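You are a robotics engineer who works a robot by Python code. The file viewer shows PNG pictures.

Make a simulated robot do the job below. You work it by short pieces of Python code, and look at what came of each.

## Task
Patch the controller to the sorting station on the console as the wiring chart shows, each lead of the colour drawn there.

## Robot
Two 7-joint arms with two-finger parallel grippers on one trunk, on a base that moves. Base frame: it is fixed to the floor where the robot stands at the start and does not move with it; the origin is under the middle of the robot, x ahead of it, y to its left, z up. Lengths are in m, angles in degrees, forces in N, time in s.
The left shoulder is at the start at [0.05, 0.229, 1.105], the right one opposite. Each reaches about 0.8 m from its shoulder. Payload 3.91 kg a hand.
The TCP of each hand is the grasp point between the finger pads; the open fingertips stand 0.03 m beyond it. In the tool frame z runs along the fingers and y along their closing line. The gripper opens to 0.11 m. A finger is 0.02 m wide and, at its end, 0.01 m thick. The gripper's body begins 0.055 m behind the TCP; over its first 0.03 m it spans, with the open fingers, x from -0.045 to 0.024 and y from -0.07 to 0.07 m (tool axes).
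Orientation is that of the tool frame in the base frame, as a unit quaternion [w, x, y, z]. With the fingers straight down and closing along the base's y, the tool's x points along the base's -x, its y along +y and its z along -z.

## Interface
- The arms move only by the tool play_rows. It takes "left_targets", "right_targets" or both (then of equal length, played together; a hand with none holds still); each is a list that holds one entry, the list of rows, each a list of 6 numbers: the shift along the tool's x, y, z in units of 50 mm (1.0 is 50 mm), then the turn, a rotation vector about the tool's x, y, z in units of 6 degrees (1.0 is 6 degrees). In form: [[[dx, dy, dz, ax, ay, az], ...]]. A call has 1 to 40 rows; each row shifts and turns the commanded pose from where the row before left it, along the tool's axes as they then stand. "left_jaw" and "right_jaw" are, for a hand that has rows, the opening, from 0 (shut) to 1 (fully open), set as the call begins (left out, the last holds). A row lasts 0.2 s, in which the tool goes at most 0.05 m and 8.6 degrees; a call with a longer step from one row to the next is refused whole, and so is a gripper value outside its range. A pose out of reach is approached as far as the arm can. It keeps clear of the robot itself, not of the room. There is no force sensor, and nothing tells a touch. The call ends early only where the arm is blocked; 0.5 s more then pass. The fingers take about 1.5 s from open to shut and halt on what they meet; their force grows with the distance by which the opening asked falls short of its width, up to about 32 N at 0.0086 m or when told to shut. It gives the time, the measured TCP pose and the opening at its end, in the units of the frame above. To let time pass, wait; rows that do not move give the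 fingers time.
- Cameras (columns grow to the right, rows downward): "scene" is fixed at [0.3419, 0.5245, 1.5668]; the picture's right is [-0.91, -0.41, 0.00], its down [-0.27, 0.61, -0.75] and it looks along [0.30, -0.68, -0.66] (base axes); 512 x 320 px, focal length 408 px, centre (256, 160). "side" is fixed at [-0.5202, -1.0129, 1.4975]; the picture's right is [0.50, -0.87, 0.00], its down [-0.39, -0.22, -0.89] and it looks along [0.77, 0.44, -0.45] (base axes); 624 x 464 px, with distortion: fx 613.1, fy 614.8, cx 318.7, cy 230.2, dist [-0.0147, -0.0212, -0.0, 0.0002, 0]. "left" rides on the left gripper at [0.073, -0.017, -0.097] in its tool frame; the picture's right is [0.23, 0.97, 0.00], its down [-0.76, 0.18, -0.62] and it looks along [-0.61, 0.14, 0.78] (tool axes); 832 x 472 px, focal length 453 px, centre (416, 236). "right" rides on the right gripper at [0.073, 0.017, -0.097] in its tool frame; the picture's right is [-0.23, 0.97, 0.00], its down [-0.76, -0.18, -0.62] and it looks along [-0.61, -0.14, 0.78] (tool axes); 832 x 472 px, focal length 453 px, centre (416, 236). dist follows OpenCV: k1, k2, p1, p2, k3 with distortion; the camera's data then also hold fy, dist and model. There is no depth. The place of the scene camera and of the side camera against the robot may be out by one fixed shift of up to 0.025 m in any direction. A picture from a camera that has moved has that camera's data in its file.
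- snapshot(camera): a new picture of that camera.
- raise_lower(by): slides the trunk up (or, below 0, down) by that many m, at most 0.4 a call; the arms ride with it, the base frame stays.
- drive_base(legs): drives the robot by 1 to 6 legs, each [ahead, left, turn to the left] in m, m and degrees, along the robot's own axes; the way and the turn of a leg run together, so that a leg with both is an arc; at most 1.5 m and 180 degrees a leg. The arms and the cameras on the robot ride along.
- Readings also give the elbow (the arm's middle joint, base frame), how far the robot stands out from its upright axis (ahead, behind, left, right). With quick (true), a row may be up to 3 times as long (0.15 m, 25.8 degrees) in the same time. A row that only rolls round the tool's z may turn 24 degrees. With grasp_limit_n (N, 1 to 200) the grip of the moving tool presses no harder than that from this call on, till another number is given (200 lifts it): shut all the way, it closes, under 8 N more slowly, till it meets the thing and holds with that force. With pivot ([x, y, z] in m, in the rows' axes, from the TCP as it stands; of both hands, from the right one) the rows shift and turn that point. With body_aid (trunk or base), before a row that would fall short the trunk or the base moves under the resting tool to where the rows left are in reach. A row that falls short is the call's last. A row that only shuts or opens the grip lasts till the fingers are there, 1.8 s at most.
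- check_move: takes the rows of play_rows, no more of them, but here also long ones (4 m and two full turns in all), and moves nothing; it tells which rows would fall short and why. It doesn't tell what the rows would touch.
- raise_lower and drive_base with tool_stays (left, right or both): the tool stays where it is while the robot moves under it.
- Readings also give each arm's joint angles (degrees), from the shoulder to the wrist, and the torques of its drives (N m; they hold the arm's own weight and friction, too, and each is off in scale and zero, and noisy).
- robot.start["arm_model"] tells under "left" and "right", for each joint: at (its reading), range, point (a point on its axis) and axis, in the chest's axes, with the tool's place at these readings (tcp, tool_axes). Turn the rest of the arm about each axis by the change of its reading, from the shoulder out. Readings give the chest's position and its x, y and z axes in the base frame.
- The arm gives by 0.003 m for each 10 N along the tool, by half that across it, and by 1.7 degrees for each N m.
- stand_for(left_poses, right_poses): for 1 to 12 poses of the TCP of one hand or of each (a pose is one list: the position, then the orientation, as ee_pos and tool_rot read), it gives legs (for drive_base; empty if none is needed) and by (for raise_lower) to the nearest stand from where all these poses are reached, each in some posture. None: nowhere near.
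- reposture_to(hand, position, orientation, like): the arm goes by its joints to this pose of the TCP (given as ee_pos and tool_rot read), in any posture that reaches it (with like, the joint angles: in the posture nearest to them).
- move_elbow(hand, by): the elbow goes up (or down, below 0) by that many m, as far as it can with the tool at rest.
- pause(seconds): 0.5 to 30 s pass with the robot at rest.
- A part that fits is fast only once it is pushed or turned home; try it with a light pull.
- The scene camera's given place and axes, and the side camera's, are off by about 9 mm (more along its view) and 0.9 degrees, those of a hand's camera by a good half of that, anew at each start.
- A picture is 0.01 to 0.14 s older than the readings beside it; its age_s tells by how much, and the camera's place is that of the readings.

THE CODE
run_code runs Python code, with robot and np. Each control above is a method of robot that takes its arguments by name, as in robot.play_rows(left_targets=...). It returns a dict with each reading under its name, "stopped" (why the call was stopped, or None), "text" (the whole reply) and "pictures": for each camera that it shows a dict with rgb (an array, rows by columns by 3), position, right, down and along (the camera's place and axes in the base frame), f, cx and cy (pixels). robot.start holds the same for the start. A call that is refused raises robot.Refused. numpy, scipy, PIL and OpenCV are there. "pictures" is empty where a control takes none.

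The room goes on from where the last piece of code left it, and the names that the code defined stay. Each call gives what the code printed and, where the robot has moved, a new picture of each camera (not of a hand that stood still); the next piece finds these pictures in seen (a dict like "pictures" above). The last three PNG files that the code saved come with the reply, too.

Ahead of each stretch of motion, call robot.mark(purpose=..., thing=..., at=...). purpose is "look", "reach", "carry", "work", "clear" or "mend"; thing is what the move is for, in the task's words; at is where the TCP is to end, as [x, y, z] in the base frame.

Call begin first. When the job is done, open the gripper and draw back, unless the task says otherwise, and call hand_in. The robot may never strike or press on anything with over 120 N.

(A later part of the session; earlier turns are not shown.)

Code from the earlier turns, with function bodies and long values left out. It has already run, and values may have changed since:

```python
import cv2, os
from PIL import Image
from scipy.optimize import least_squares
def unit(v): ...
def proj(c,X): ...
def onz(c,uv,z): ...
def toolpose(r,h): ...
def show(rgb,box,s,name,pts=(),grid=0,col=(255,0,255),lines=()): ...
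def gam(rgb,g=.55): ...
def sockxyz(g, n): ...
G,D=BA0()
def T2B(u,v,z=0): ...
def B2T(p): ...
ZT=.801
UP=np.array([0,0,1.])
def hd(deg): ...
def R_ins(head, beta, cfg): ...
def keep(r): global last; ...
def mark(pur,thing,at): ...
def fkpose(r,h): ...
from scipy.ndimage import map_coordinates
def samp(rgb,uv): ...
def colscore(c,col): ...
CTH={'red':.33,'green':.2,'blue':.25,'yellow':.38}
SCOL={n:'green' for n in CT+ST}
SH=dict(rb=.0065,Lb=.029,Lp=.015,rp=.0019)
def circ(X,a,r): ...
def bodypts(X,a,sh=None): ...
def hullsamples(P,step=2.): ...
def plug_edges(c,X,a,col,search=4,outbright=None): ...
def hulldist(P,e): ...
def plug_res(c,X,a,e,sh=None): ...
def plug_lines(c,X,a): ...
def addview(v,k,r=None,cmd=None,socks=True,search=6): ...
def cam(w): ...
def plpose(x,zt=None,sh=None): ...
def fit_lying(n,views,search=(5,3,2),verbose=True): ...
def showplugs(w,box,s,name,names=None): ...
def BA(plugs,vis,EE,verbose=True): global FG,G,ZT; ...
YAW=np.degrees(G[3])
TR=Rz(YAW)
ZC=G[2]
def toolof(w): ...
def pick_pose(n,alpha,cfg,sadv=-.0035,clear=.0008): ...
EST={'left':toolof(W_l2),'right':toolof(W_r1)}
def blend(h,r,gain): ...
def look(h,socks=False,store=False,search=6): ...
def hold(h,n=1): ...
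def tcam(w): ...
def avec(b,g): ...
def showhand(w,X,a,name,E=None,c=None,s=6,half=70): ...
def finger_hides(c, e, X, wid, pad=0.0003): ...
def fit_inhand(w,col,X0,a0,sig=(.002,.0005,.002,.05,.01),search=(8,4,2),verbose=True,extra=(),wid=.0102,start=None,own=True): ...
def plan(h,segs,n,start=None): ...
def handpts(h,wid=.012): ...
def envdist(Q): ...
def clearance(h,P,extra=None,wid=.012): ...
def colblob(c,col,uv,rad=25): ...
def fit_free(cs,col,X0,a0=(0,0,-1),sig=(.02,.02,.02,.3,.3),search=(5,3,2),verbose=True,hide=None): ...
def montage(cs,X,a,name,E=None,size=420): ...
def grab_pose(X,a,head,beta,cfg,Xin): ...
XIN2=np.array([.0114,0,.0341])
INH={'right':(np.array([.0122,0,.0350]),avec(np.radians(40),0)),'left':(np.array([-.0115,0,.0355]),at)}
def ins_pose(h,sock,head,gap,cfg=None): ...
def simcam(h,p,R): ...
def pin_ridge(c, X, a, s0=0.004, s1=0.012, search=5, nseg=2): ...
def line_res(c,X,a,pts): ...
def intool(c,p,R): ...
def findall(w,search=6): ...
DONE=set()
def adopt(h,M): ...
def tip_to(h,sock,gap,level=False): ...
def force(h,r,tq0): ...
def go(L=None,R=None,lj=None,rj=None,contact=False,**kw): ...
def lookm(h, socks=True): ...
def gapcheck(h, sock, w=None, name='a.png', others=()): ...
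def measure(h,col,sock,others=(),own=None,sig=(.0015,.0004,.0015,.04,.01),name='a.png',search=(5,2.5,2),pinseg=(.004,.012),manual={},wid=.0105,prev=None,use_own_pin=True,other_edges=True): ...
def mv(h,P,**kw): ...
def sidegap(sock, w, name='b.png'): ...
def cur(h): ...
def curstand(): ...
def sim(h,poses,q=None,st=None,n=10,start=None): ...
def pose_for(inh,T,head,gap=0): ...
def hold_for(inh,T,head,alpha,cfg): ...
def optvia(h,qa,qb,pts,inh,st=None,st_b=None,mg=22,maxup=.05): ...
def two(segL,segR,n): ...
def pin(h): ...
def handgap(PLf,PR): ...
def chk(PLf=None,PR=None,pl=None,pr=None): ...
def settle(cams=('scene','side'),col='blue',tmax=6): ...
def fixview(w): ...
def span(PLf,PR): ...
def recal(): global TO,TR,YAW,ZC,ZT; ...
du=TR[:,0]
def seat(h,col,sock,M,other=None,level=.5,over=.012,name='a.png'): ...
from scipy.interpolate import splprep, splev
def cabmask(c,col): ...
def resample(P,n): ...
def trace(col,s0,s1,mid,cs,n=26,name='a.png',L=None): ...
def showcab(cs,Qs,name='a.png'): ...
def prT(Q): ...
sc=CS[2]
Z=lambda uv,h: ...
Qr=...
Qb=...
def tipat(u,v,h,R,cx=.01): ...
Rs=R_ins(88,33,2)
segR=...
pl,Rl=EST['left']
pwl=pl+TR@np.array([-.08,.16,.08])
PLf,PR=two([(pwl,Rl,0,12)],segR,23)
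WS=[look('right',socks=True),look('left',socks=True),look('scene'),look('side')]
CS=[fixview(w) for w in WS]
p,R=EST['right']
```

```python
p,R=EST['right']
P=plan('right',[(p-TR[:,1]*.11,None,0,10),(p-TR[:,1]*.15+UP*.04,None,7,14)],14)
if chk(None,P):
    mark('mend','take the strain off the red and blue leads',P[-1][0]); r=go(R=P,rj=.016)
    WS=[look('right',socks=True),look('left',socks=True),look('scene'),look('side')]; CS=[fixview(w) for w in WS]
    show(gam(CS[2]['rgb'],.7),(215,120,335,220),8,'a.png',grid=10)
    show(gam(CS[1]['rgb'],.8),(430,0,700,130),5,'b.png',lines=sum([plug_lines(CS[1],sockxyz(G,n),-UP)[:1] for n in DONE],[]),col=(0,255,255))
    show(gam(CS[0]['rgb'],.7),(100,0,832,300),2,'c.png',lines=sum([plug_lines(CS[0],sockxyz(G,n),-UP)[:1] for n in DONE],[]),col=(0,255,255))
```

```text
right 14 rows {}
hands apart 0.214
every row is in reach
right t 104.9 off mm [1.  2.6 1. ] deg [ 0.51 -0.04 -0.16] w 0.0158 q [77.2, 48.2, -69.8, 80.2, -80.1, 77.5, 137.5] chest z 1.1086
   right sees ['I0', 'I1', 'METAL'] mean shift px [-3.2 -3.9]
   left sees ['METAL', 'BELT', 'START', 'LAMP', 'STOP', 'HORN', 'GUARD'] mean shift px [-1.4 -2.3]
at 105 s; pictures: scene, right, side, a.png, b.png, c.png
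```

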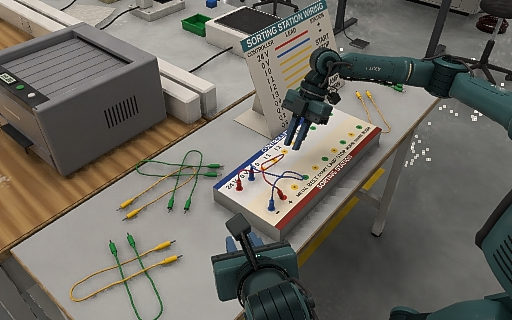

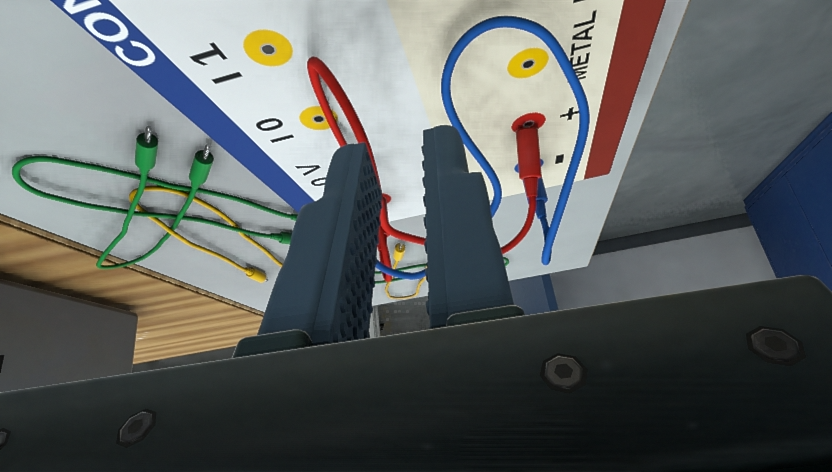

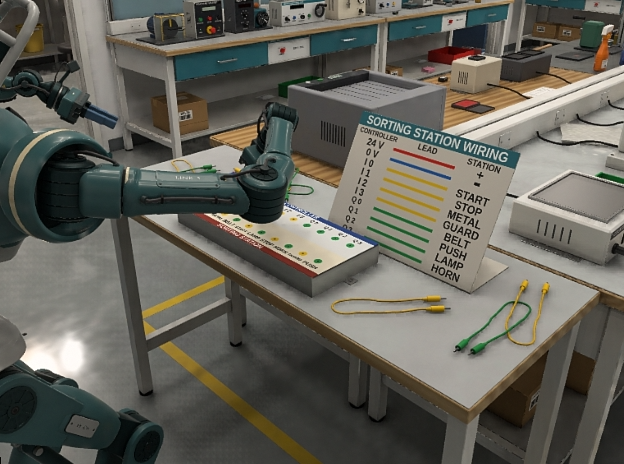

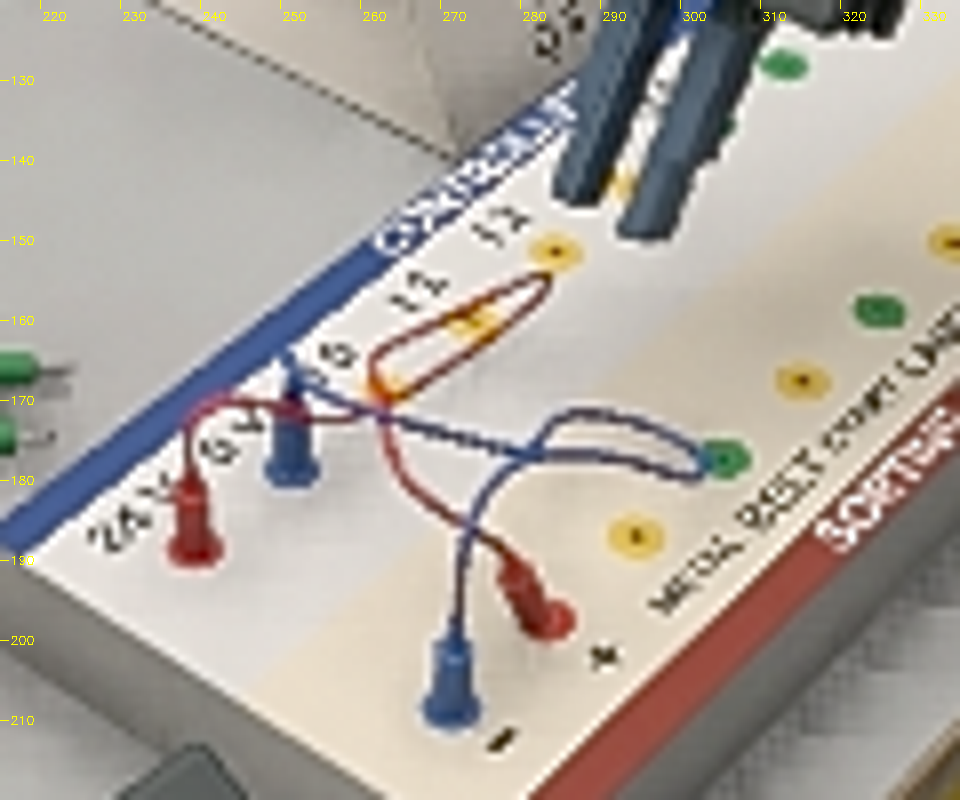

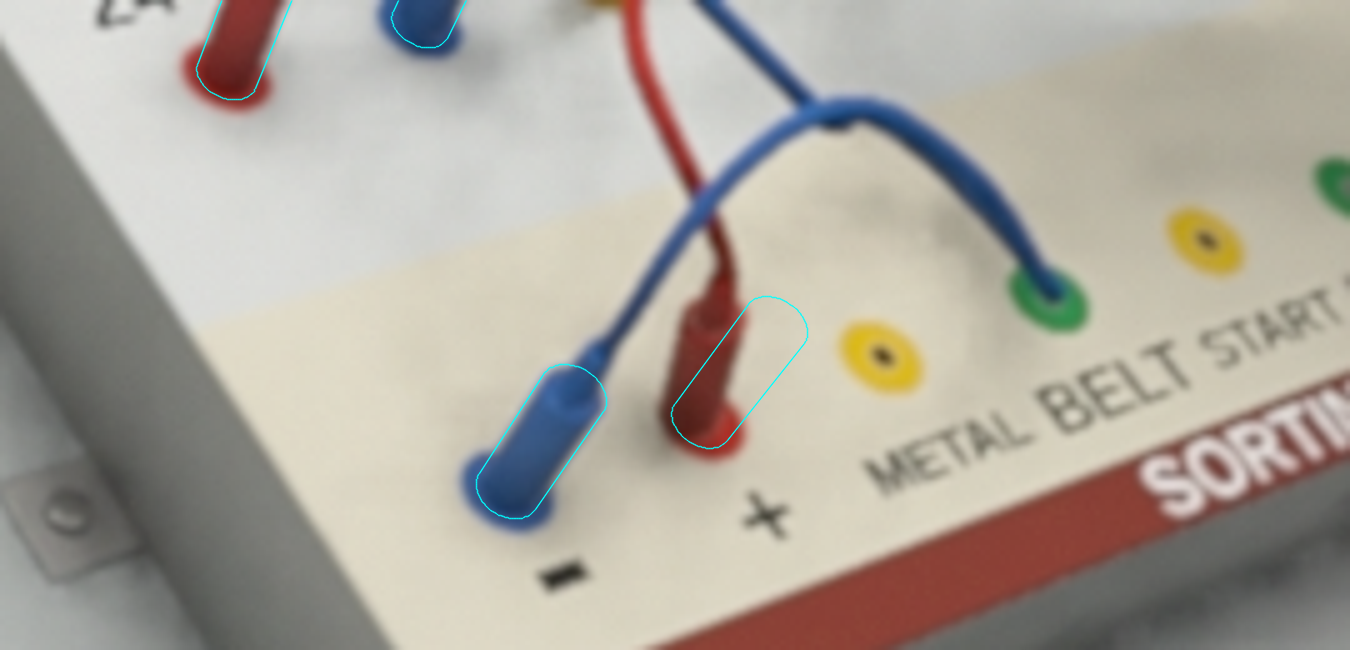

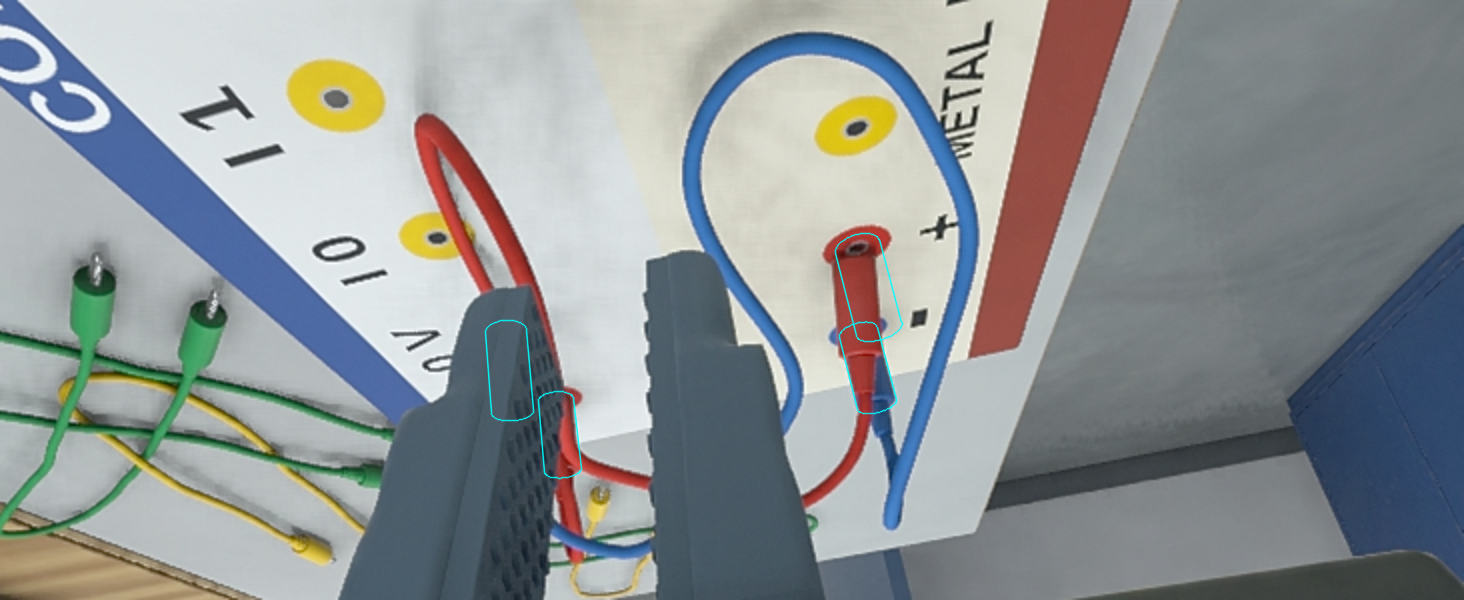

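```python
DONE.discard('+')
Xp,ap,E=fit_free(CS[:3],'red',sockxyz(G,'+')+UP*.003+TR@[.0005,.002,0],unit(TR@[-.15,-.3,-1]),sig=(.003,.003,.003,.2,.2),search=(4,3,2))
print('tilt',np.degrees(np.arccos(-ap[2])),'tip',B2T(Xp+ap*SH['Lp'])-B2T(sockxyz(G,'+')))
ims=[montage(CS[:3],Xp,ap,None,size=330)]
for n,cc in(('0V',[1,2,3]),('-',[0,1,2]),('24V',[1,2,3])):
    X,a,E=fit_free([CS[i] for i in cc],SCOL[n],sockxyz(G,n),sig=(.0005,.0005,.002,.1,.1),search=(3,2)); ims.append(montage([CS[i] for i in cc],sockxyz(G,n),-UP,None,size=330))
Image.fromarray(np.vstack(ims)).save('b.png')
sc=CS[2]
Qr=trace('red','24V','+',[Z((245,170),.05),Z((258,172),.025),Z((272,165),.01),Z((283,154),.015),Z((272,159),.04),Z((261,167),.06),Z((266,181),.05)],CS[:3])
Qb=trace('blue','0V','-',[Z((254,168),.06),Z((268,173),.055),Z((285,177),.03),Z((302,179),.005),Z((298,174),.025),Z((286,171),.06),Z((274,183),.07)],CS[:3])
prT(Qr);prT(Qb); showcab(CS[:3],[Qr,Qb])
```

```text
plug [ 0.5411 -0.1092  0.8522] T [-0.0485  0.1639  0.8522] dir(T) [-0.123 -0.36  -0.925] sd [0.08 0.22 0.13] [0.3 0.8] [(73, 0.31), (45, 0.6), (18, 0.33)]
tilt 22.36517562010317 tip [-0.0004 -0.0023 -0.0113]
plug [ 0.6347 -0.1385  0.8479] T [0.0496 0.1609 0.8479] dir(T) [-0.045 -0.011 -0.999] sd [0.38 0.47 0.63] [3.4 4.9] [(15, 0.19), (15, 0.67), (0, 0)]
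plug [ 0.5513 -0.0663  0.8489] T [-0.0502  0.2079  0.8489] dir(T) [-0.02   0.035 -0.999] sd [0.23 0.38 0.22] [0.7 1.3] [(19, 0.23), (54, 0.72), (20, 0.34)]
plug [ 0.6474 -0.0942  0.8476] T [0.0498 0.207  0.8476] dir(T) [-0.095  0.019 -0.995] sd [0.24 0.24 0.5 ] [2.6 3.8] [(31, 0.56), (19, 0.31), (0, 0)]
red length 0.337
blue length 0.306
0:(50,207,37) 1:(49,199,47) 2:(45,187,49) 3:(40,176,43) 4:(35,166,36) 5:(31,153,32) 6:(30,141,27) 7:(33,131,19) 8:(40,122,11) 9:(42,110,5) 10:(39,97,7) 11:(31,91,15) 12:(26,93,27) 13:(22,101,37) 14:(22,112,45) 15:(25,124,51) 16:(26,137,53) 17:(24,151,54) 18:(16,162,54) 19:(7,171,54) 20:(-4,180,55) 21:(-16,186,56) 22:(-30,188,54) 23:(-40,184,46) 24:(-45,174,39) 25:(-50,161,37)
0:(50,161,37) 1:(46,166,48) 2:(43,172,58) 3:(34,179,64) 4:(21,180,65) 5:(10,175,62) 6:(-1,170,58) 7:(-11,163,55) 8:(-20,156,50) 9:(-26,146,45) 10:(-30,134,44) 11:(-38,125,42) 12:(-48,118,39) 13:(-57,112,34) 14:(-68,117,37) 15:(-63,126,44) 16:(-58,134,50) 17:(-52,143,56) 18:(-45,152,61) 19:(-44,162,67) 20:(-44,173,71) 21:(-44,185,71) 22:(-46,196,67) 23:(-49,205,60) 24:(-51,208,49) 25:(-50,207,37)
at 105 s; pictures: b.png, a.png
```

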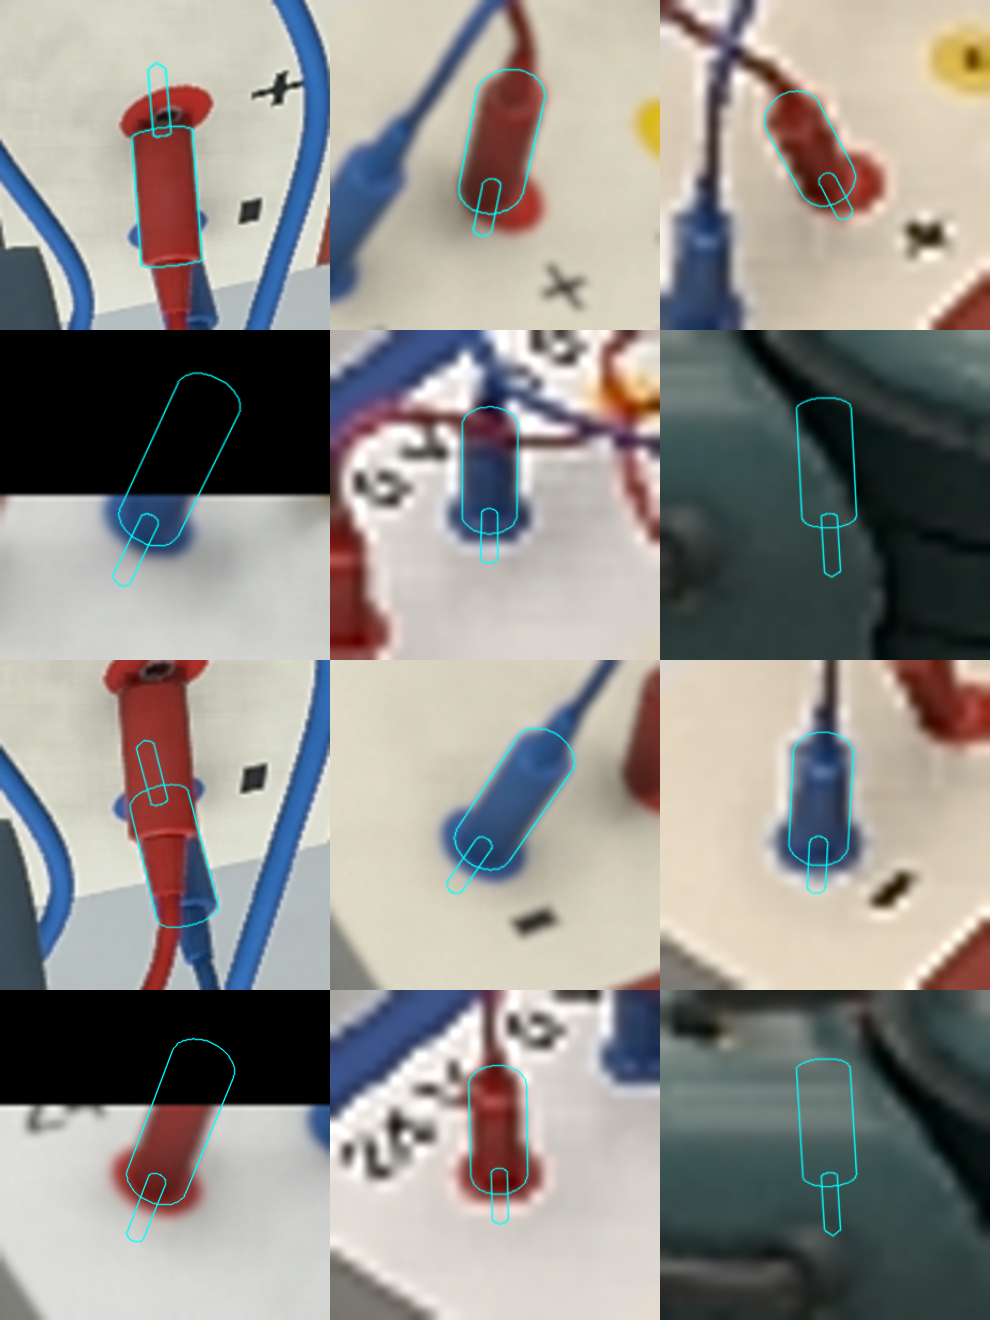

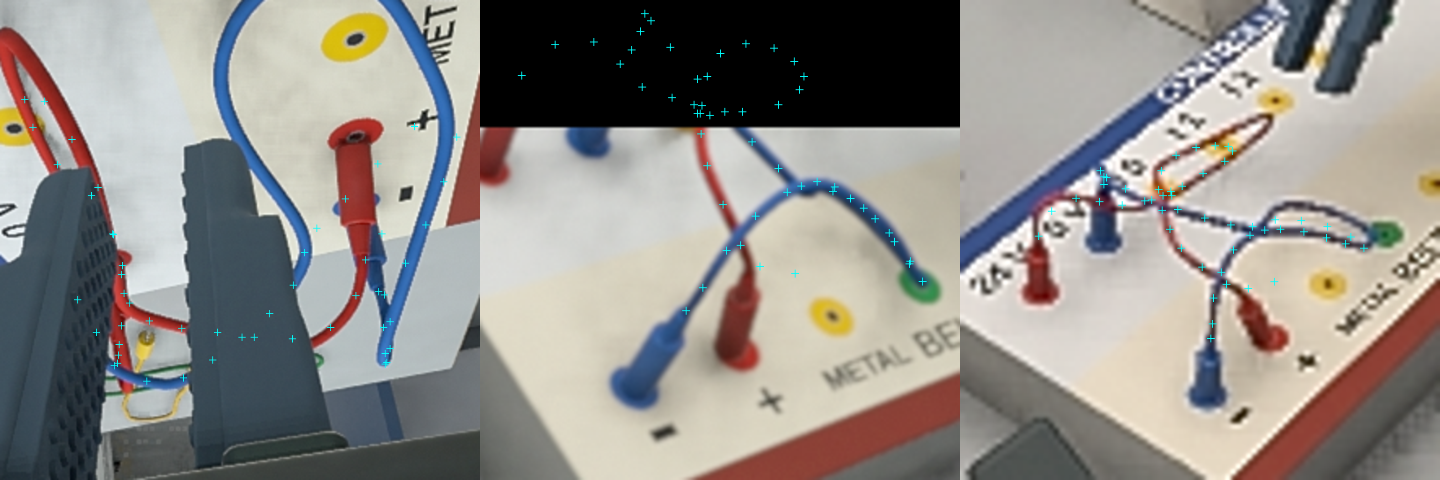

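```python
wl=WS[1]; EST['left']=toolof(wl); EST['right']=toolof(WS[0]); print(EST['left'][0]-toolpose(last,'left')[0],EST['right'][0]-toolpose(last,'right')[0])
INH['left']=(np.array([-.0145,0,.0305]),avec(np.radians(-58),0))
pq,Rq_=ins_pose('left','+',-20,.001); f20=hd(-20+YAW); pq=pq+np.cross(UP,f20)*.002
P=plan('left',[(pq-f20*.05+UP*.004,Rq_,0,14),(pq,None,11,19)],19)
A,_=sim('left',[(pq-f20*.05,Rq_),(pq,Rq_)])
if chk(P,None):
    mark('mend','red plug in +',pq); r=go(L=P,lj=.036)
    wl=look('left',socks=True); wr=look('right',socks=True)
    show(gam(wr['c']['rgb'],.8),(440,60,680,260),4,'a.png')
```

```text
[ 0.0002 -0.0003  0.0004] [-0.0009 -0.0002 -0.    ]
   left 0 [62, 21, -85, 108, -164, 59, 63] err 0.0067 margin 0
   left 1 [67, 15, -87, 96, -161, 53, 64] err 0.0063 margin 0
left 19 rows {('finger', 'console'): (5.1, 19)}
hands apart 0.081
every row is in reach
left t 109.1 off mm [0.1 0.1 0.7] deg [ 0.03 -0.09 -0.02] w 0.0356 q [65.8, 15.2, -85.4, 97.0, -161.7, 53.8, 61.6] chest z 1.1082
   left sees ['+', 'METAL', 'BELT', 'START', 'LAMP'] mean shift px [ 0.4 -0.7]
   right sees ['I0', 'I1', 'METAL'] mean shift px [0.1 0.4]
at 109 s; pictures: scene, left, side, a.png
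```

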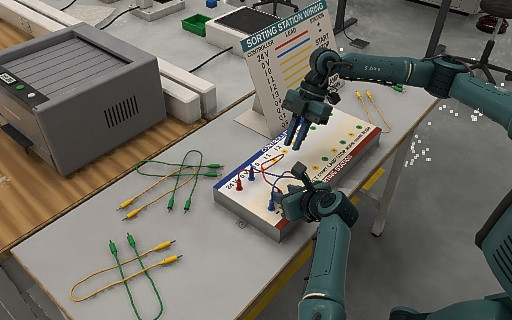

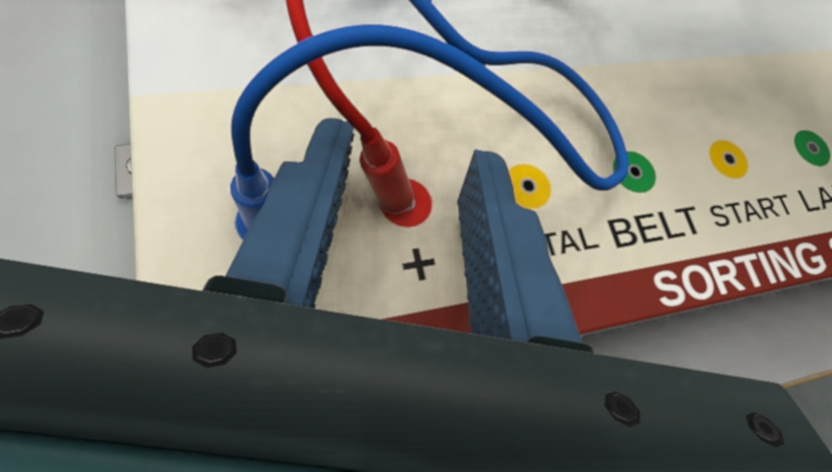

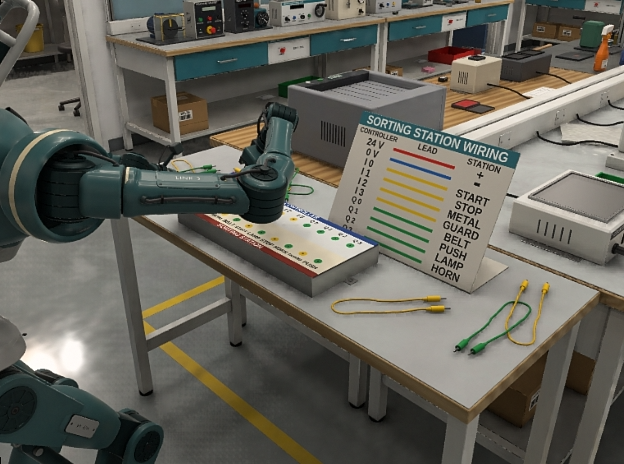

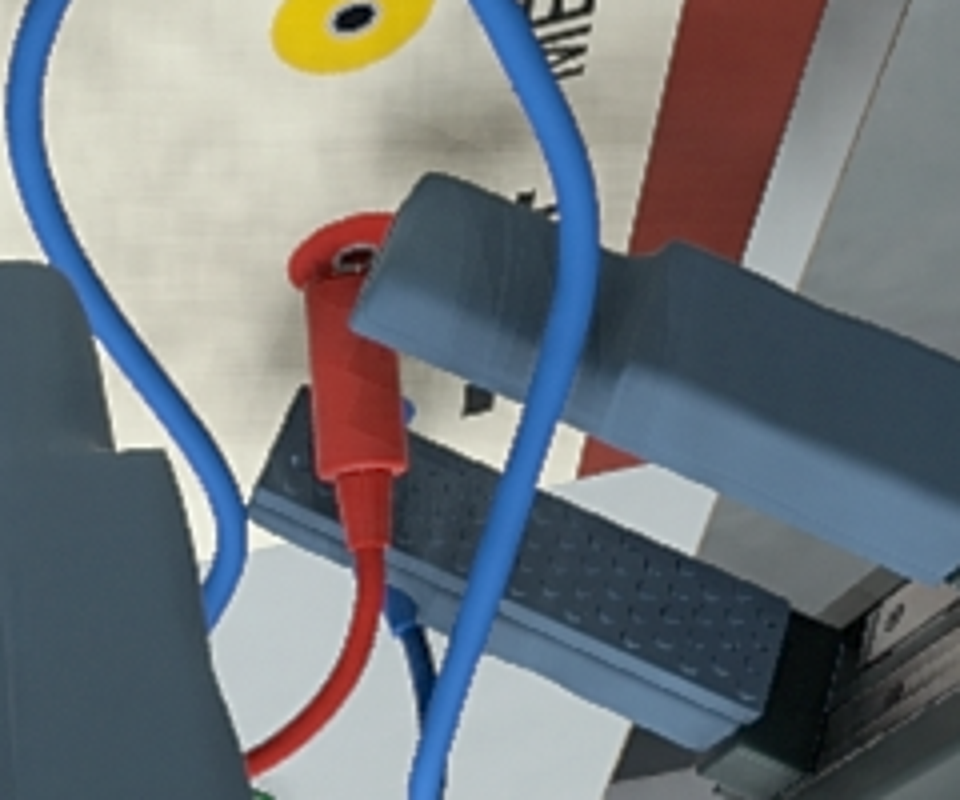

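```python
mark('mend','red plug in +',pq)
r=go(L=hold('left'),lj=0,grasp_limit_n=14,contact=True)
wl=look('left',socks=True); im0=show(gam(wl['c']['rgb'],.8),(340,100,480,240),4,None)
wr=look('right',socks=True); im1=show(gam(wr['c']['rgb'],.8),(460,80,600,220),4,None)
Image.fromarray(np.hstack([im0,im1])).save('b.png')
if .009<r['left_width']<.0135:
    ph_,_=ins_pose('left','+',-20,SH['Lp']+.006)
    r=go(L=plan('left',[(ph_,None,1,7)],8),lj=0,grasp_limit_n=200,contact=True)
    M=measure('left','red','+',['right'],sig=(.002,.0005,.002,.06,.01),search=(7,3,2))
```

```text
left t 111.0 off mm [2.5 3.1 1.9] deg [-0.38 -0.19  0.89] w 0.0149 q [65.5, 15.3, -85.1, 96.9, -162.4, 54.2, 62.1] chest z 1.1082
   left sees ['METAL', 'BELT', 'START', 'LAMP'] mean shift px [7.5 8.6]
   right sees ['I0', 'I1', 'METAL'] mean shift px [-1.8  1. ]
at 111 s; pictures: scene, left, side, b.png
```

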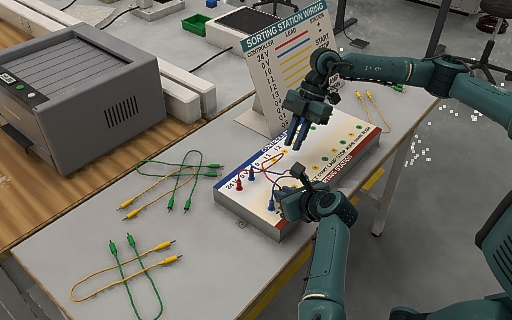

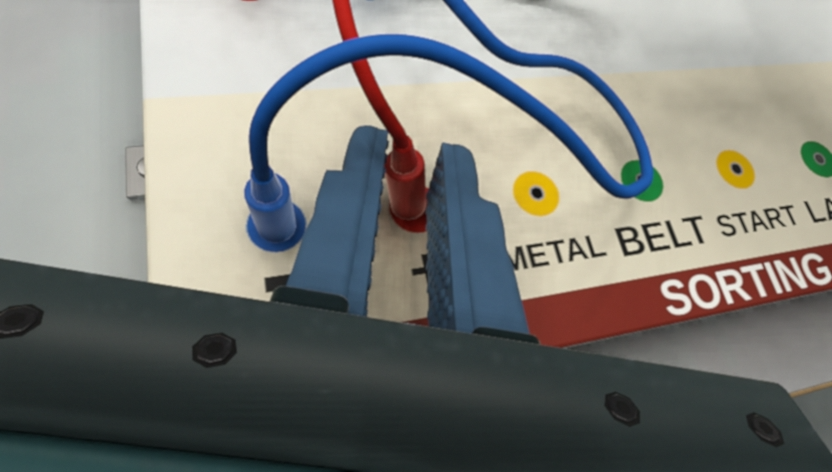

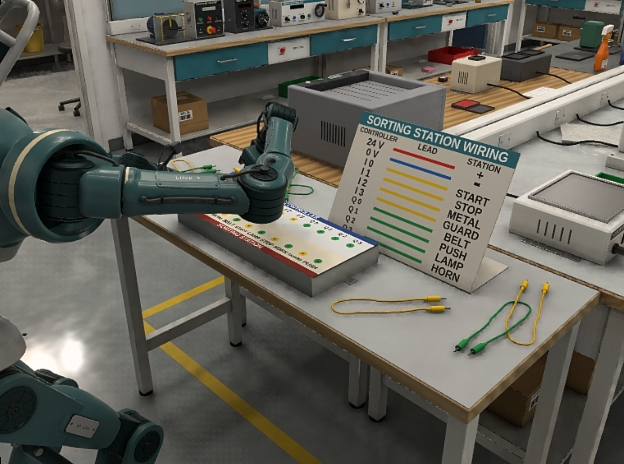

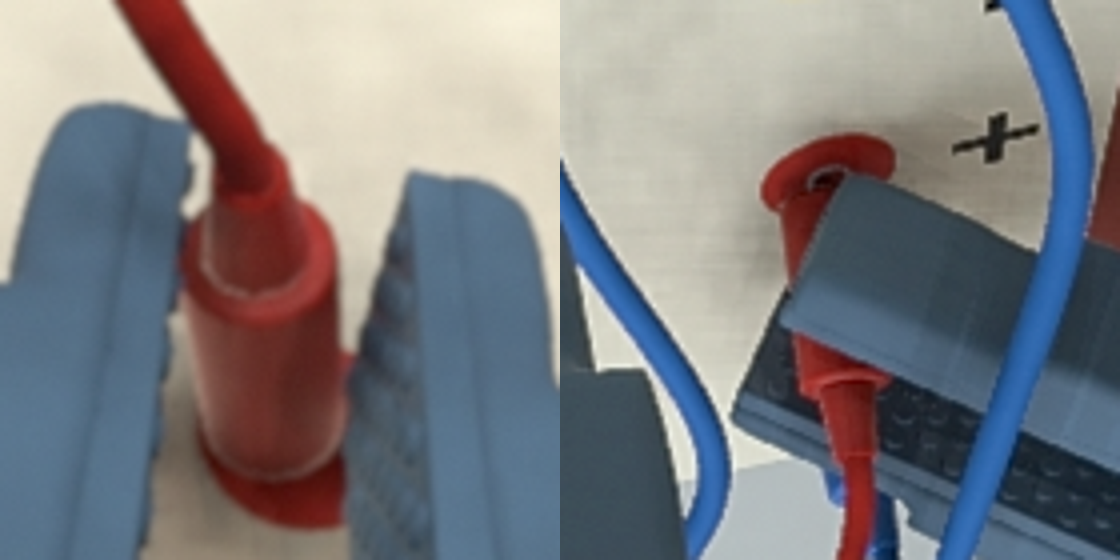

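```python
cs=[fixview(wl),fixview(wr)]
Xp,ap,E=fit_free(cs[:1],'red',Xp,unit(ap-UP*.5),sig=(.001,.001,.001,.15,.15),search=(5,3,2))
r=go(L=hold('left'),lj=0,grasp_limit_n=200,contact=True)
p,R=EST['left']; out=unit(-ap*.5+UP*.5); print(TR.T@out)
ph_,_=ins_pose('left','+',-20,SH['Lp']+.006)
r=go(L=plan('left',[(p+out*.02,None,0,6),(ph_,None,6,9)],10),contact=True)
M=measure('left','red','+',['right'],sig=(.002,.0005,.002,.1,.01),search=(8,4,2))
```

```text
plug [ 0.5375 -0.1088  0.8504] T [-0.0521  0.1633  0.8504] dir(T) [-0.281 -0.18  -0.943] sd [0.16 0.18 0.53] [0.7 0.3] [(96, 0.61)]
left t 111.8 off mm [-1.1 -0.2  1.8] deg [-0.55  0.12 -0.33] w 0.0104 q [65.6, 15.2, -85.1, 97.0, -161.6, 53.3, 61.5] chest z 1.1082
[0.1426 0.0912 0.9856]
left t 113.9 off mm [-0.3  1.2  1.3] deg [-0.26  0.08  0.11] w 0.0104 q [67.3, 15.1, -84.0, 98.5, -159.3, 55.9, 60.6] chest z 1.1082
   left sees ['METAL', 'BELT', 'START', 'LAMP'] mean shift px [-3.4 -0.6]
   right sees ['I0', 'I1', '+', 'METAL'] mean shift px [-1.6  1.2]
left + tip-socket (u,v,z) mm [-0.31 -0.05  6.19] sd [0.25 0.34 0.19] tilt(T) deg [0.5 0.1]
   in hand [-15.26  -0.2   31.47] [-57.5  -0.4] tool off [-0.8  0.1  1.4] edges [26, 38] pins [[], [(55, 0.98, -1.22), (75, 1.01, -1.14)]]
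at 114 s; pictures: scene, left, side, a.png
```

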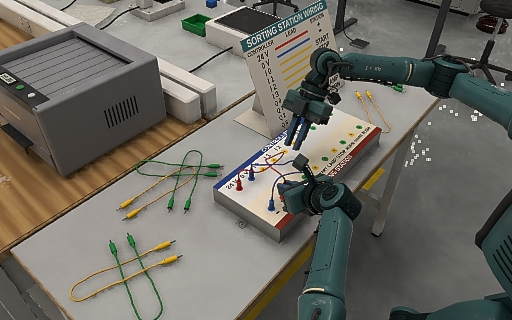

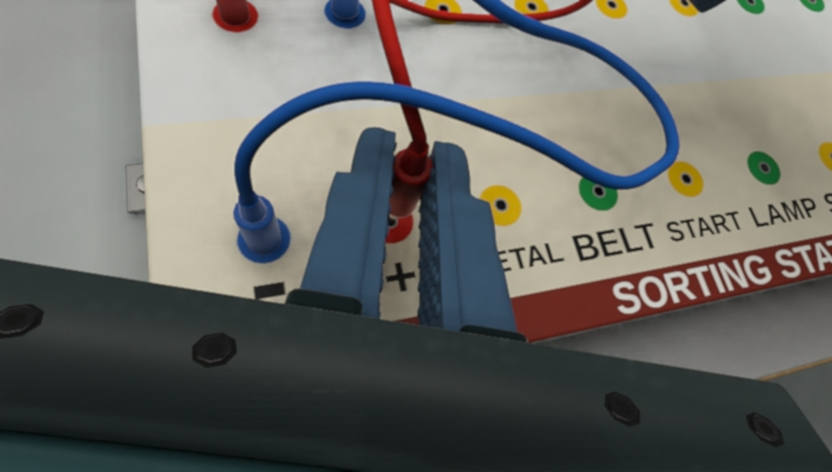

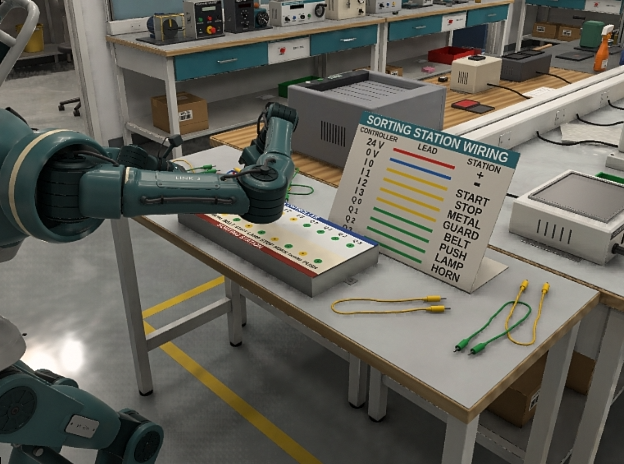

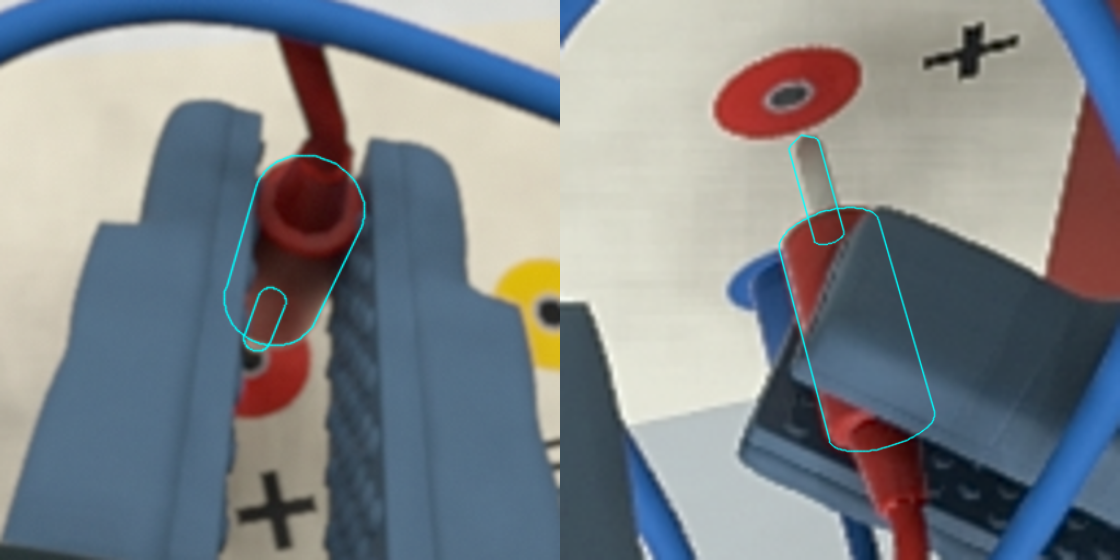

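```python
print(seat('left','red','+',M,'right'))
```

```text
left t 115.1 off mm [ 1.7  1.1 -0.4] deg [-0.29 -0.35 -0.05] w 0.0104 q [66.1, 15.0, -84.3, 97.6, -160.7, 54.8, 60.8] chest z 1.1082
 in the mouth: lag mm -0.3 force [-1.4  1.9 -1.4]
left t 116.5 off mm [ 0.8  1.3 10.7] deg [-0.6  -1.33 -0.04] w 0.0104 q [64.9, 14.9, -85.5, 96.7, -163.8, 53.2, 62.4] chest z 1.1076
 pressed: left to go mm -1.2 force [ -0.9  -2.3 -17.4]
   left sees ['METAL', 'BELT', 'START', 'LAMP'] mean shift px [-3.4  0.4]
left + gap mm -0.48 lateral [ 0.29 -0.22] by ['METAL', 'BELT', 'START', 'LAMP'] cost 2.6
left t 117.2 off mm [ 1.1  0.9 -3.3] deg [-0.21 -0.28 -0.16] w 0.0104 q [65.5, 14.9, -85.3, 96.8, -161.8, 53.7, 61.6] chest z 1.1079
 pulled: rise mm 0.0 force [ 1.5 -0.   1.8]
   left sees ['METAL', 'BELT', 'START', 'LAMP'] mean shift px [-4.9 -0.2]
left + gap mm -0.48 lateral [ 0.37 -0.22] by ['METAL', 'BELT', 'START', 'LAMP'] cost 3.6
   right sees ['I0', 'I1', 'METAL'] mean shift px [-1.1  1.4]
True
at 117 s; pictures: scene, left, side, a.png
```

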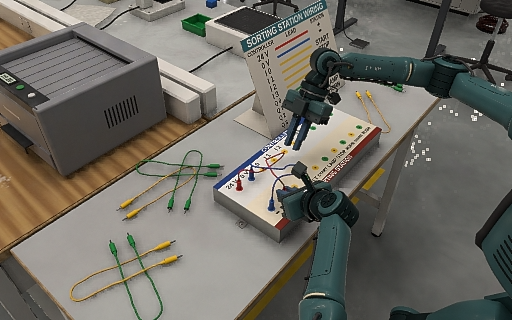

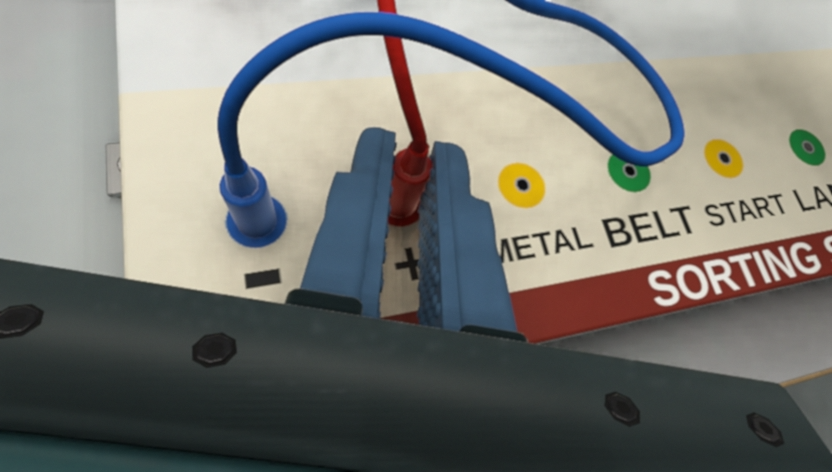

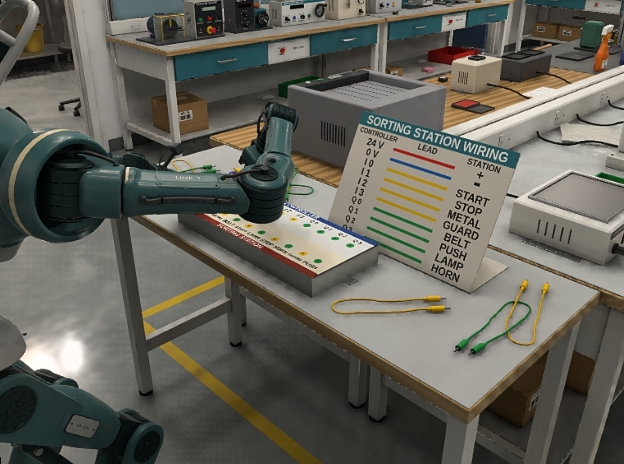

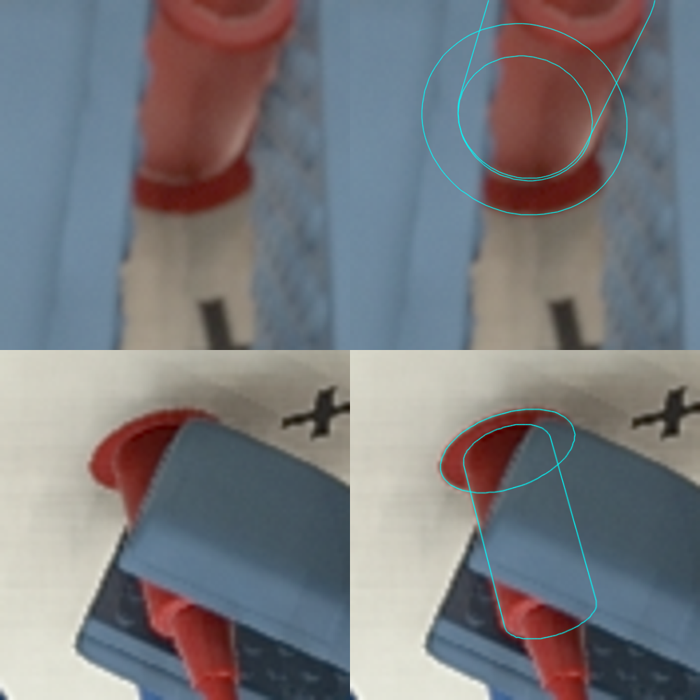

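```python
pl,Rl=EST['left']; fl=unit(Rl[:,2]*[1,1,0])
INH['right']=(XIN2.copy(),avec(np.radians(38),0))
pq,Rq_=ins_pose('right','0V',85,0.); f85=hd(85+YAW)
pwl,Rwl=ins_pose('left',T2B(-.11,.27,.95),-30,0)
PLf,PR=two([(pl-UP*.002,None,0,2),(pl-fl*.07+UP*.012,None,2,9),(pwl,Rwl,7,17)],[(pq-f85*.032+du*.03+UP*.03,Rq_,0,8),(pq-f85*.032+du*.03+UP*.003,None,6,11),(pq-f85*.032+UP*.003,None,9,15),(pq,None,14,19)],20)
if chk(PLf,PR):
    mark('mend','check the blue plug in 0 V',pq); r=go(L=PLf,R=PR,lj=.026,rj=.026)
    wr=look('right',socks=True); wl=look('left',socks=True)
    Image.fromarray(np.vstack([sidegap('0V',wr,None),sidegap('0V',wl,None)])).resize((800,800)).save('a.png')
```

```text
left 20 rows {('finger', 'console'): (5.2, 2)}
right 20 rows {('finger', 'console'): (4.1, 20)}
hands apart 0.076
every row is in reach
left t 121.3 off mm [-0.2  0.3 -1.8] deg [-0.13 -0.49  0.44] w 0.026 q [79.7, 42.5, -83.8, 118.4, -133.9, 45.2, 45.1] chest z 1.1076
right t 121.3 off mm [-1.  -0.7 -0.2] deg [0.11 0.1  0.26] w 0.026 q [72.0, 31.2, -69.4, 60.9, -80.7, 65.1, 130.9] chest z 1.1076
   right sees ['I0'] mean shift px [-4.3  1.9]
   left sees ['METAL', 'BELT', 'START', 'LAMP', 'STOP', 'HORN', 'GUARD'] mean shift px [1.2 1.2]
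at 121 s; pictures: scene, right, left, side, a.png
```

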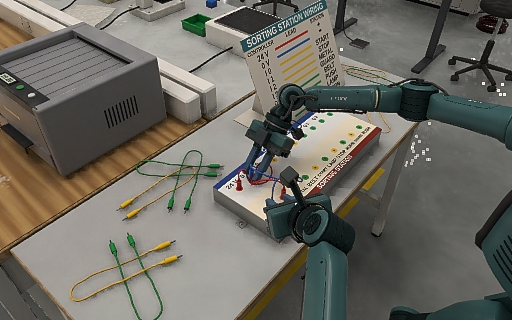

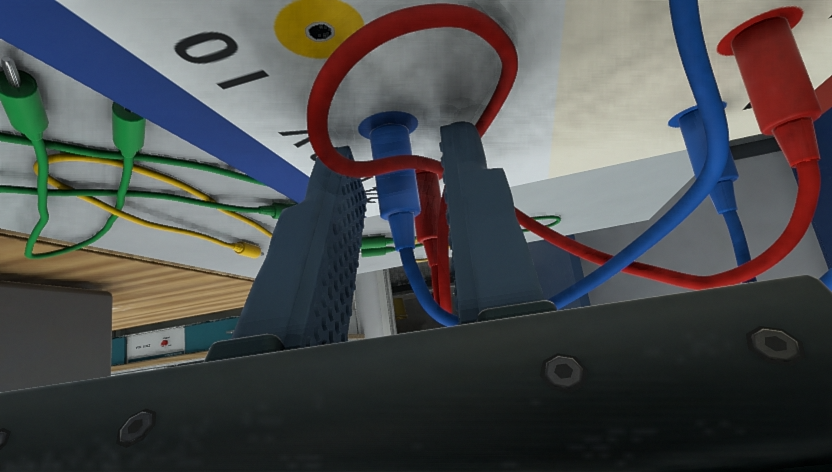

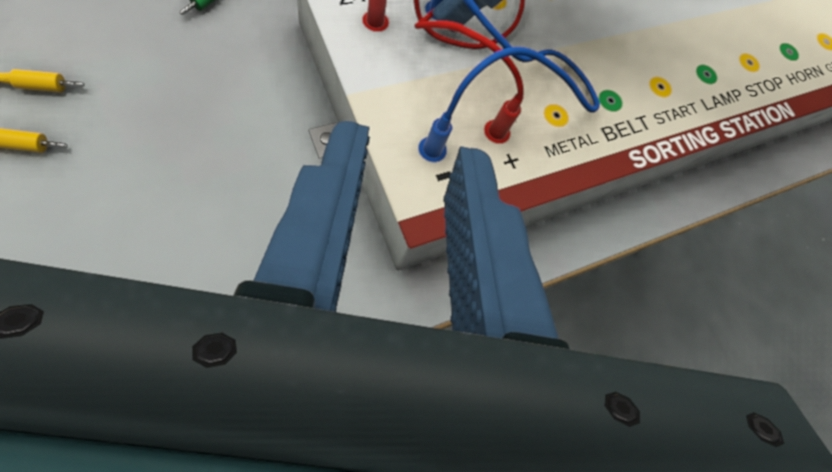

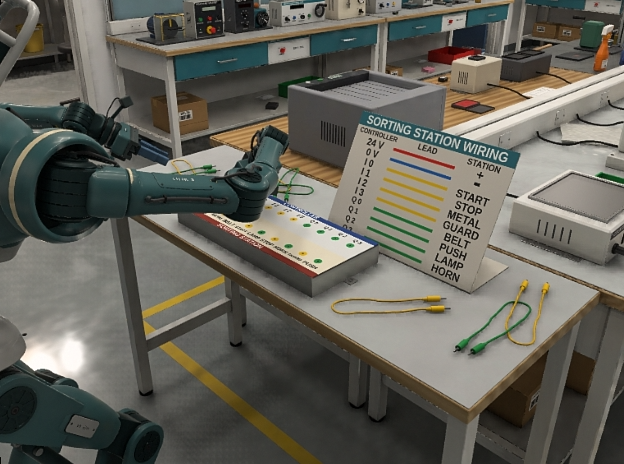

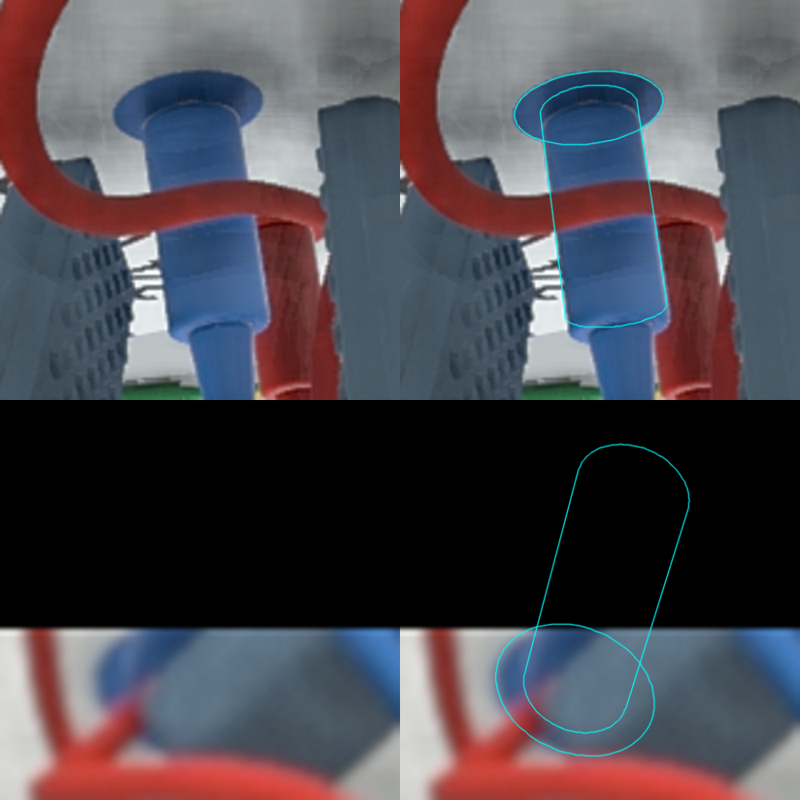

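```python
fixview(wr); p,R=EST['right']; X0,a0,E=fit_inhand(wr,'blue',XIN2-INH['right'][1]*.002,INH['right'][1],sig=(.001,.002,.001,.02,.03),wid=.026)
pq2=p+R[:,1]*X0[1]+UP*.0235-f85*.002
mark('mend','blue plug in 0 V',pq2); r=go(R=plan('right',[(pq2,None,0,5)],5))
wr=look('right',socks=True); wl=look('left',socks=True)
Image.fromarray(np.hstack([show(gam(wr['c']['rgb'],.7),(290,0,530,240),3,None),show(gam(wl['c']['rgb'],.7),(390,0,510,120),6,None)])).save('a.png')
```

```text
in hand X mm [10.24 -1.27 31.86] beta,gam [36.9 -1. ] sd [0.34 0.11 0.4 ] [1.  0.3] tip [18.95 -1.51 43.45] [(66, 0.23)]
right t 122.7 off mm [-1.   0.9  0.2] deg [0.15 0.04 0.01] w 0.0259 q [74.1, 31.9, -69.0, 61.8, -80.4, 67.1, 132.5] chest z 1.1076
   right sees [] mean shift px 
   left sees ['METAL', 'BELT', 'START', 'LAMP', 'STOP', 'HORN', 'GUARD'] mean shift px [1.2 1.1]
at 123 s; pictures: scene, right, side, a.png
```

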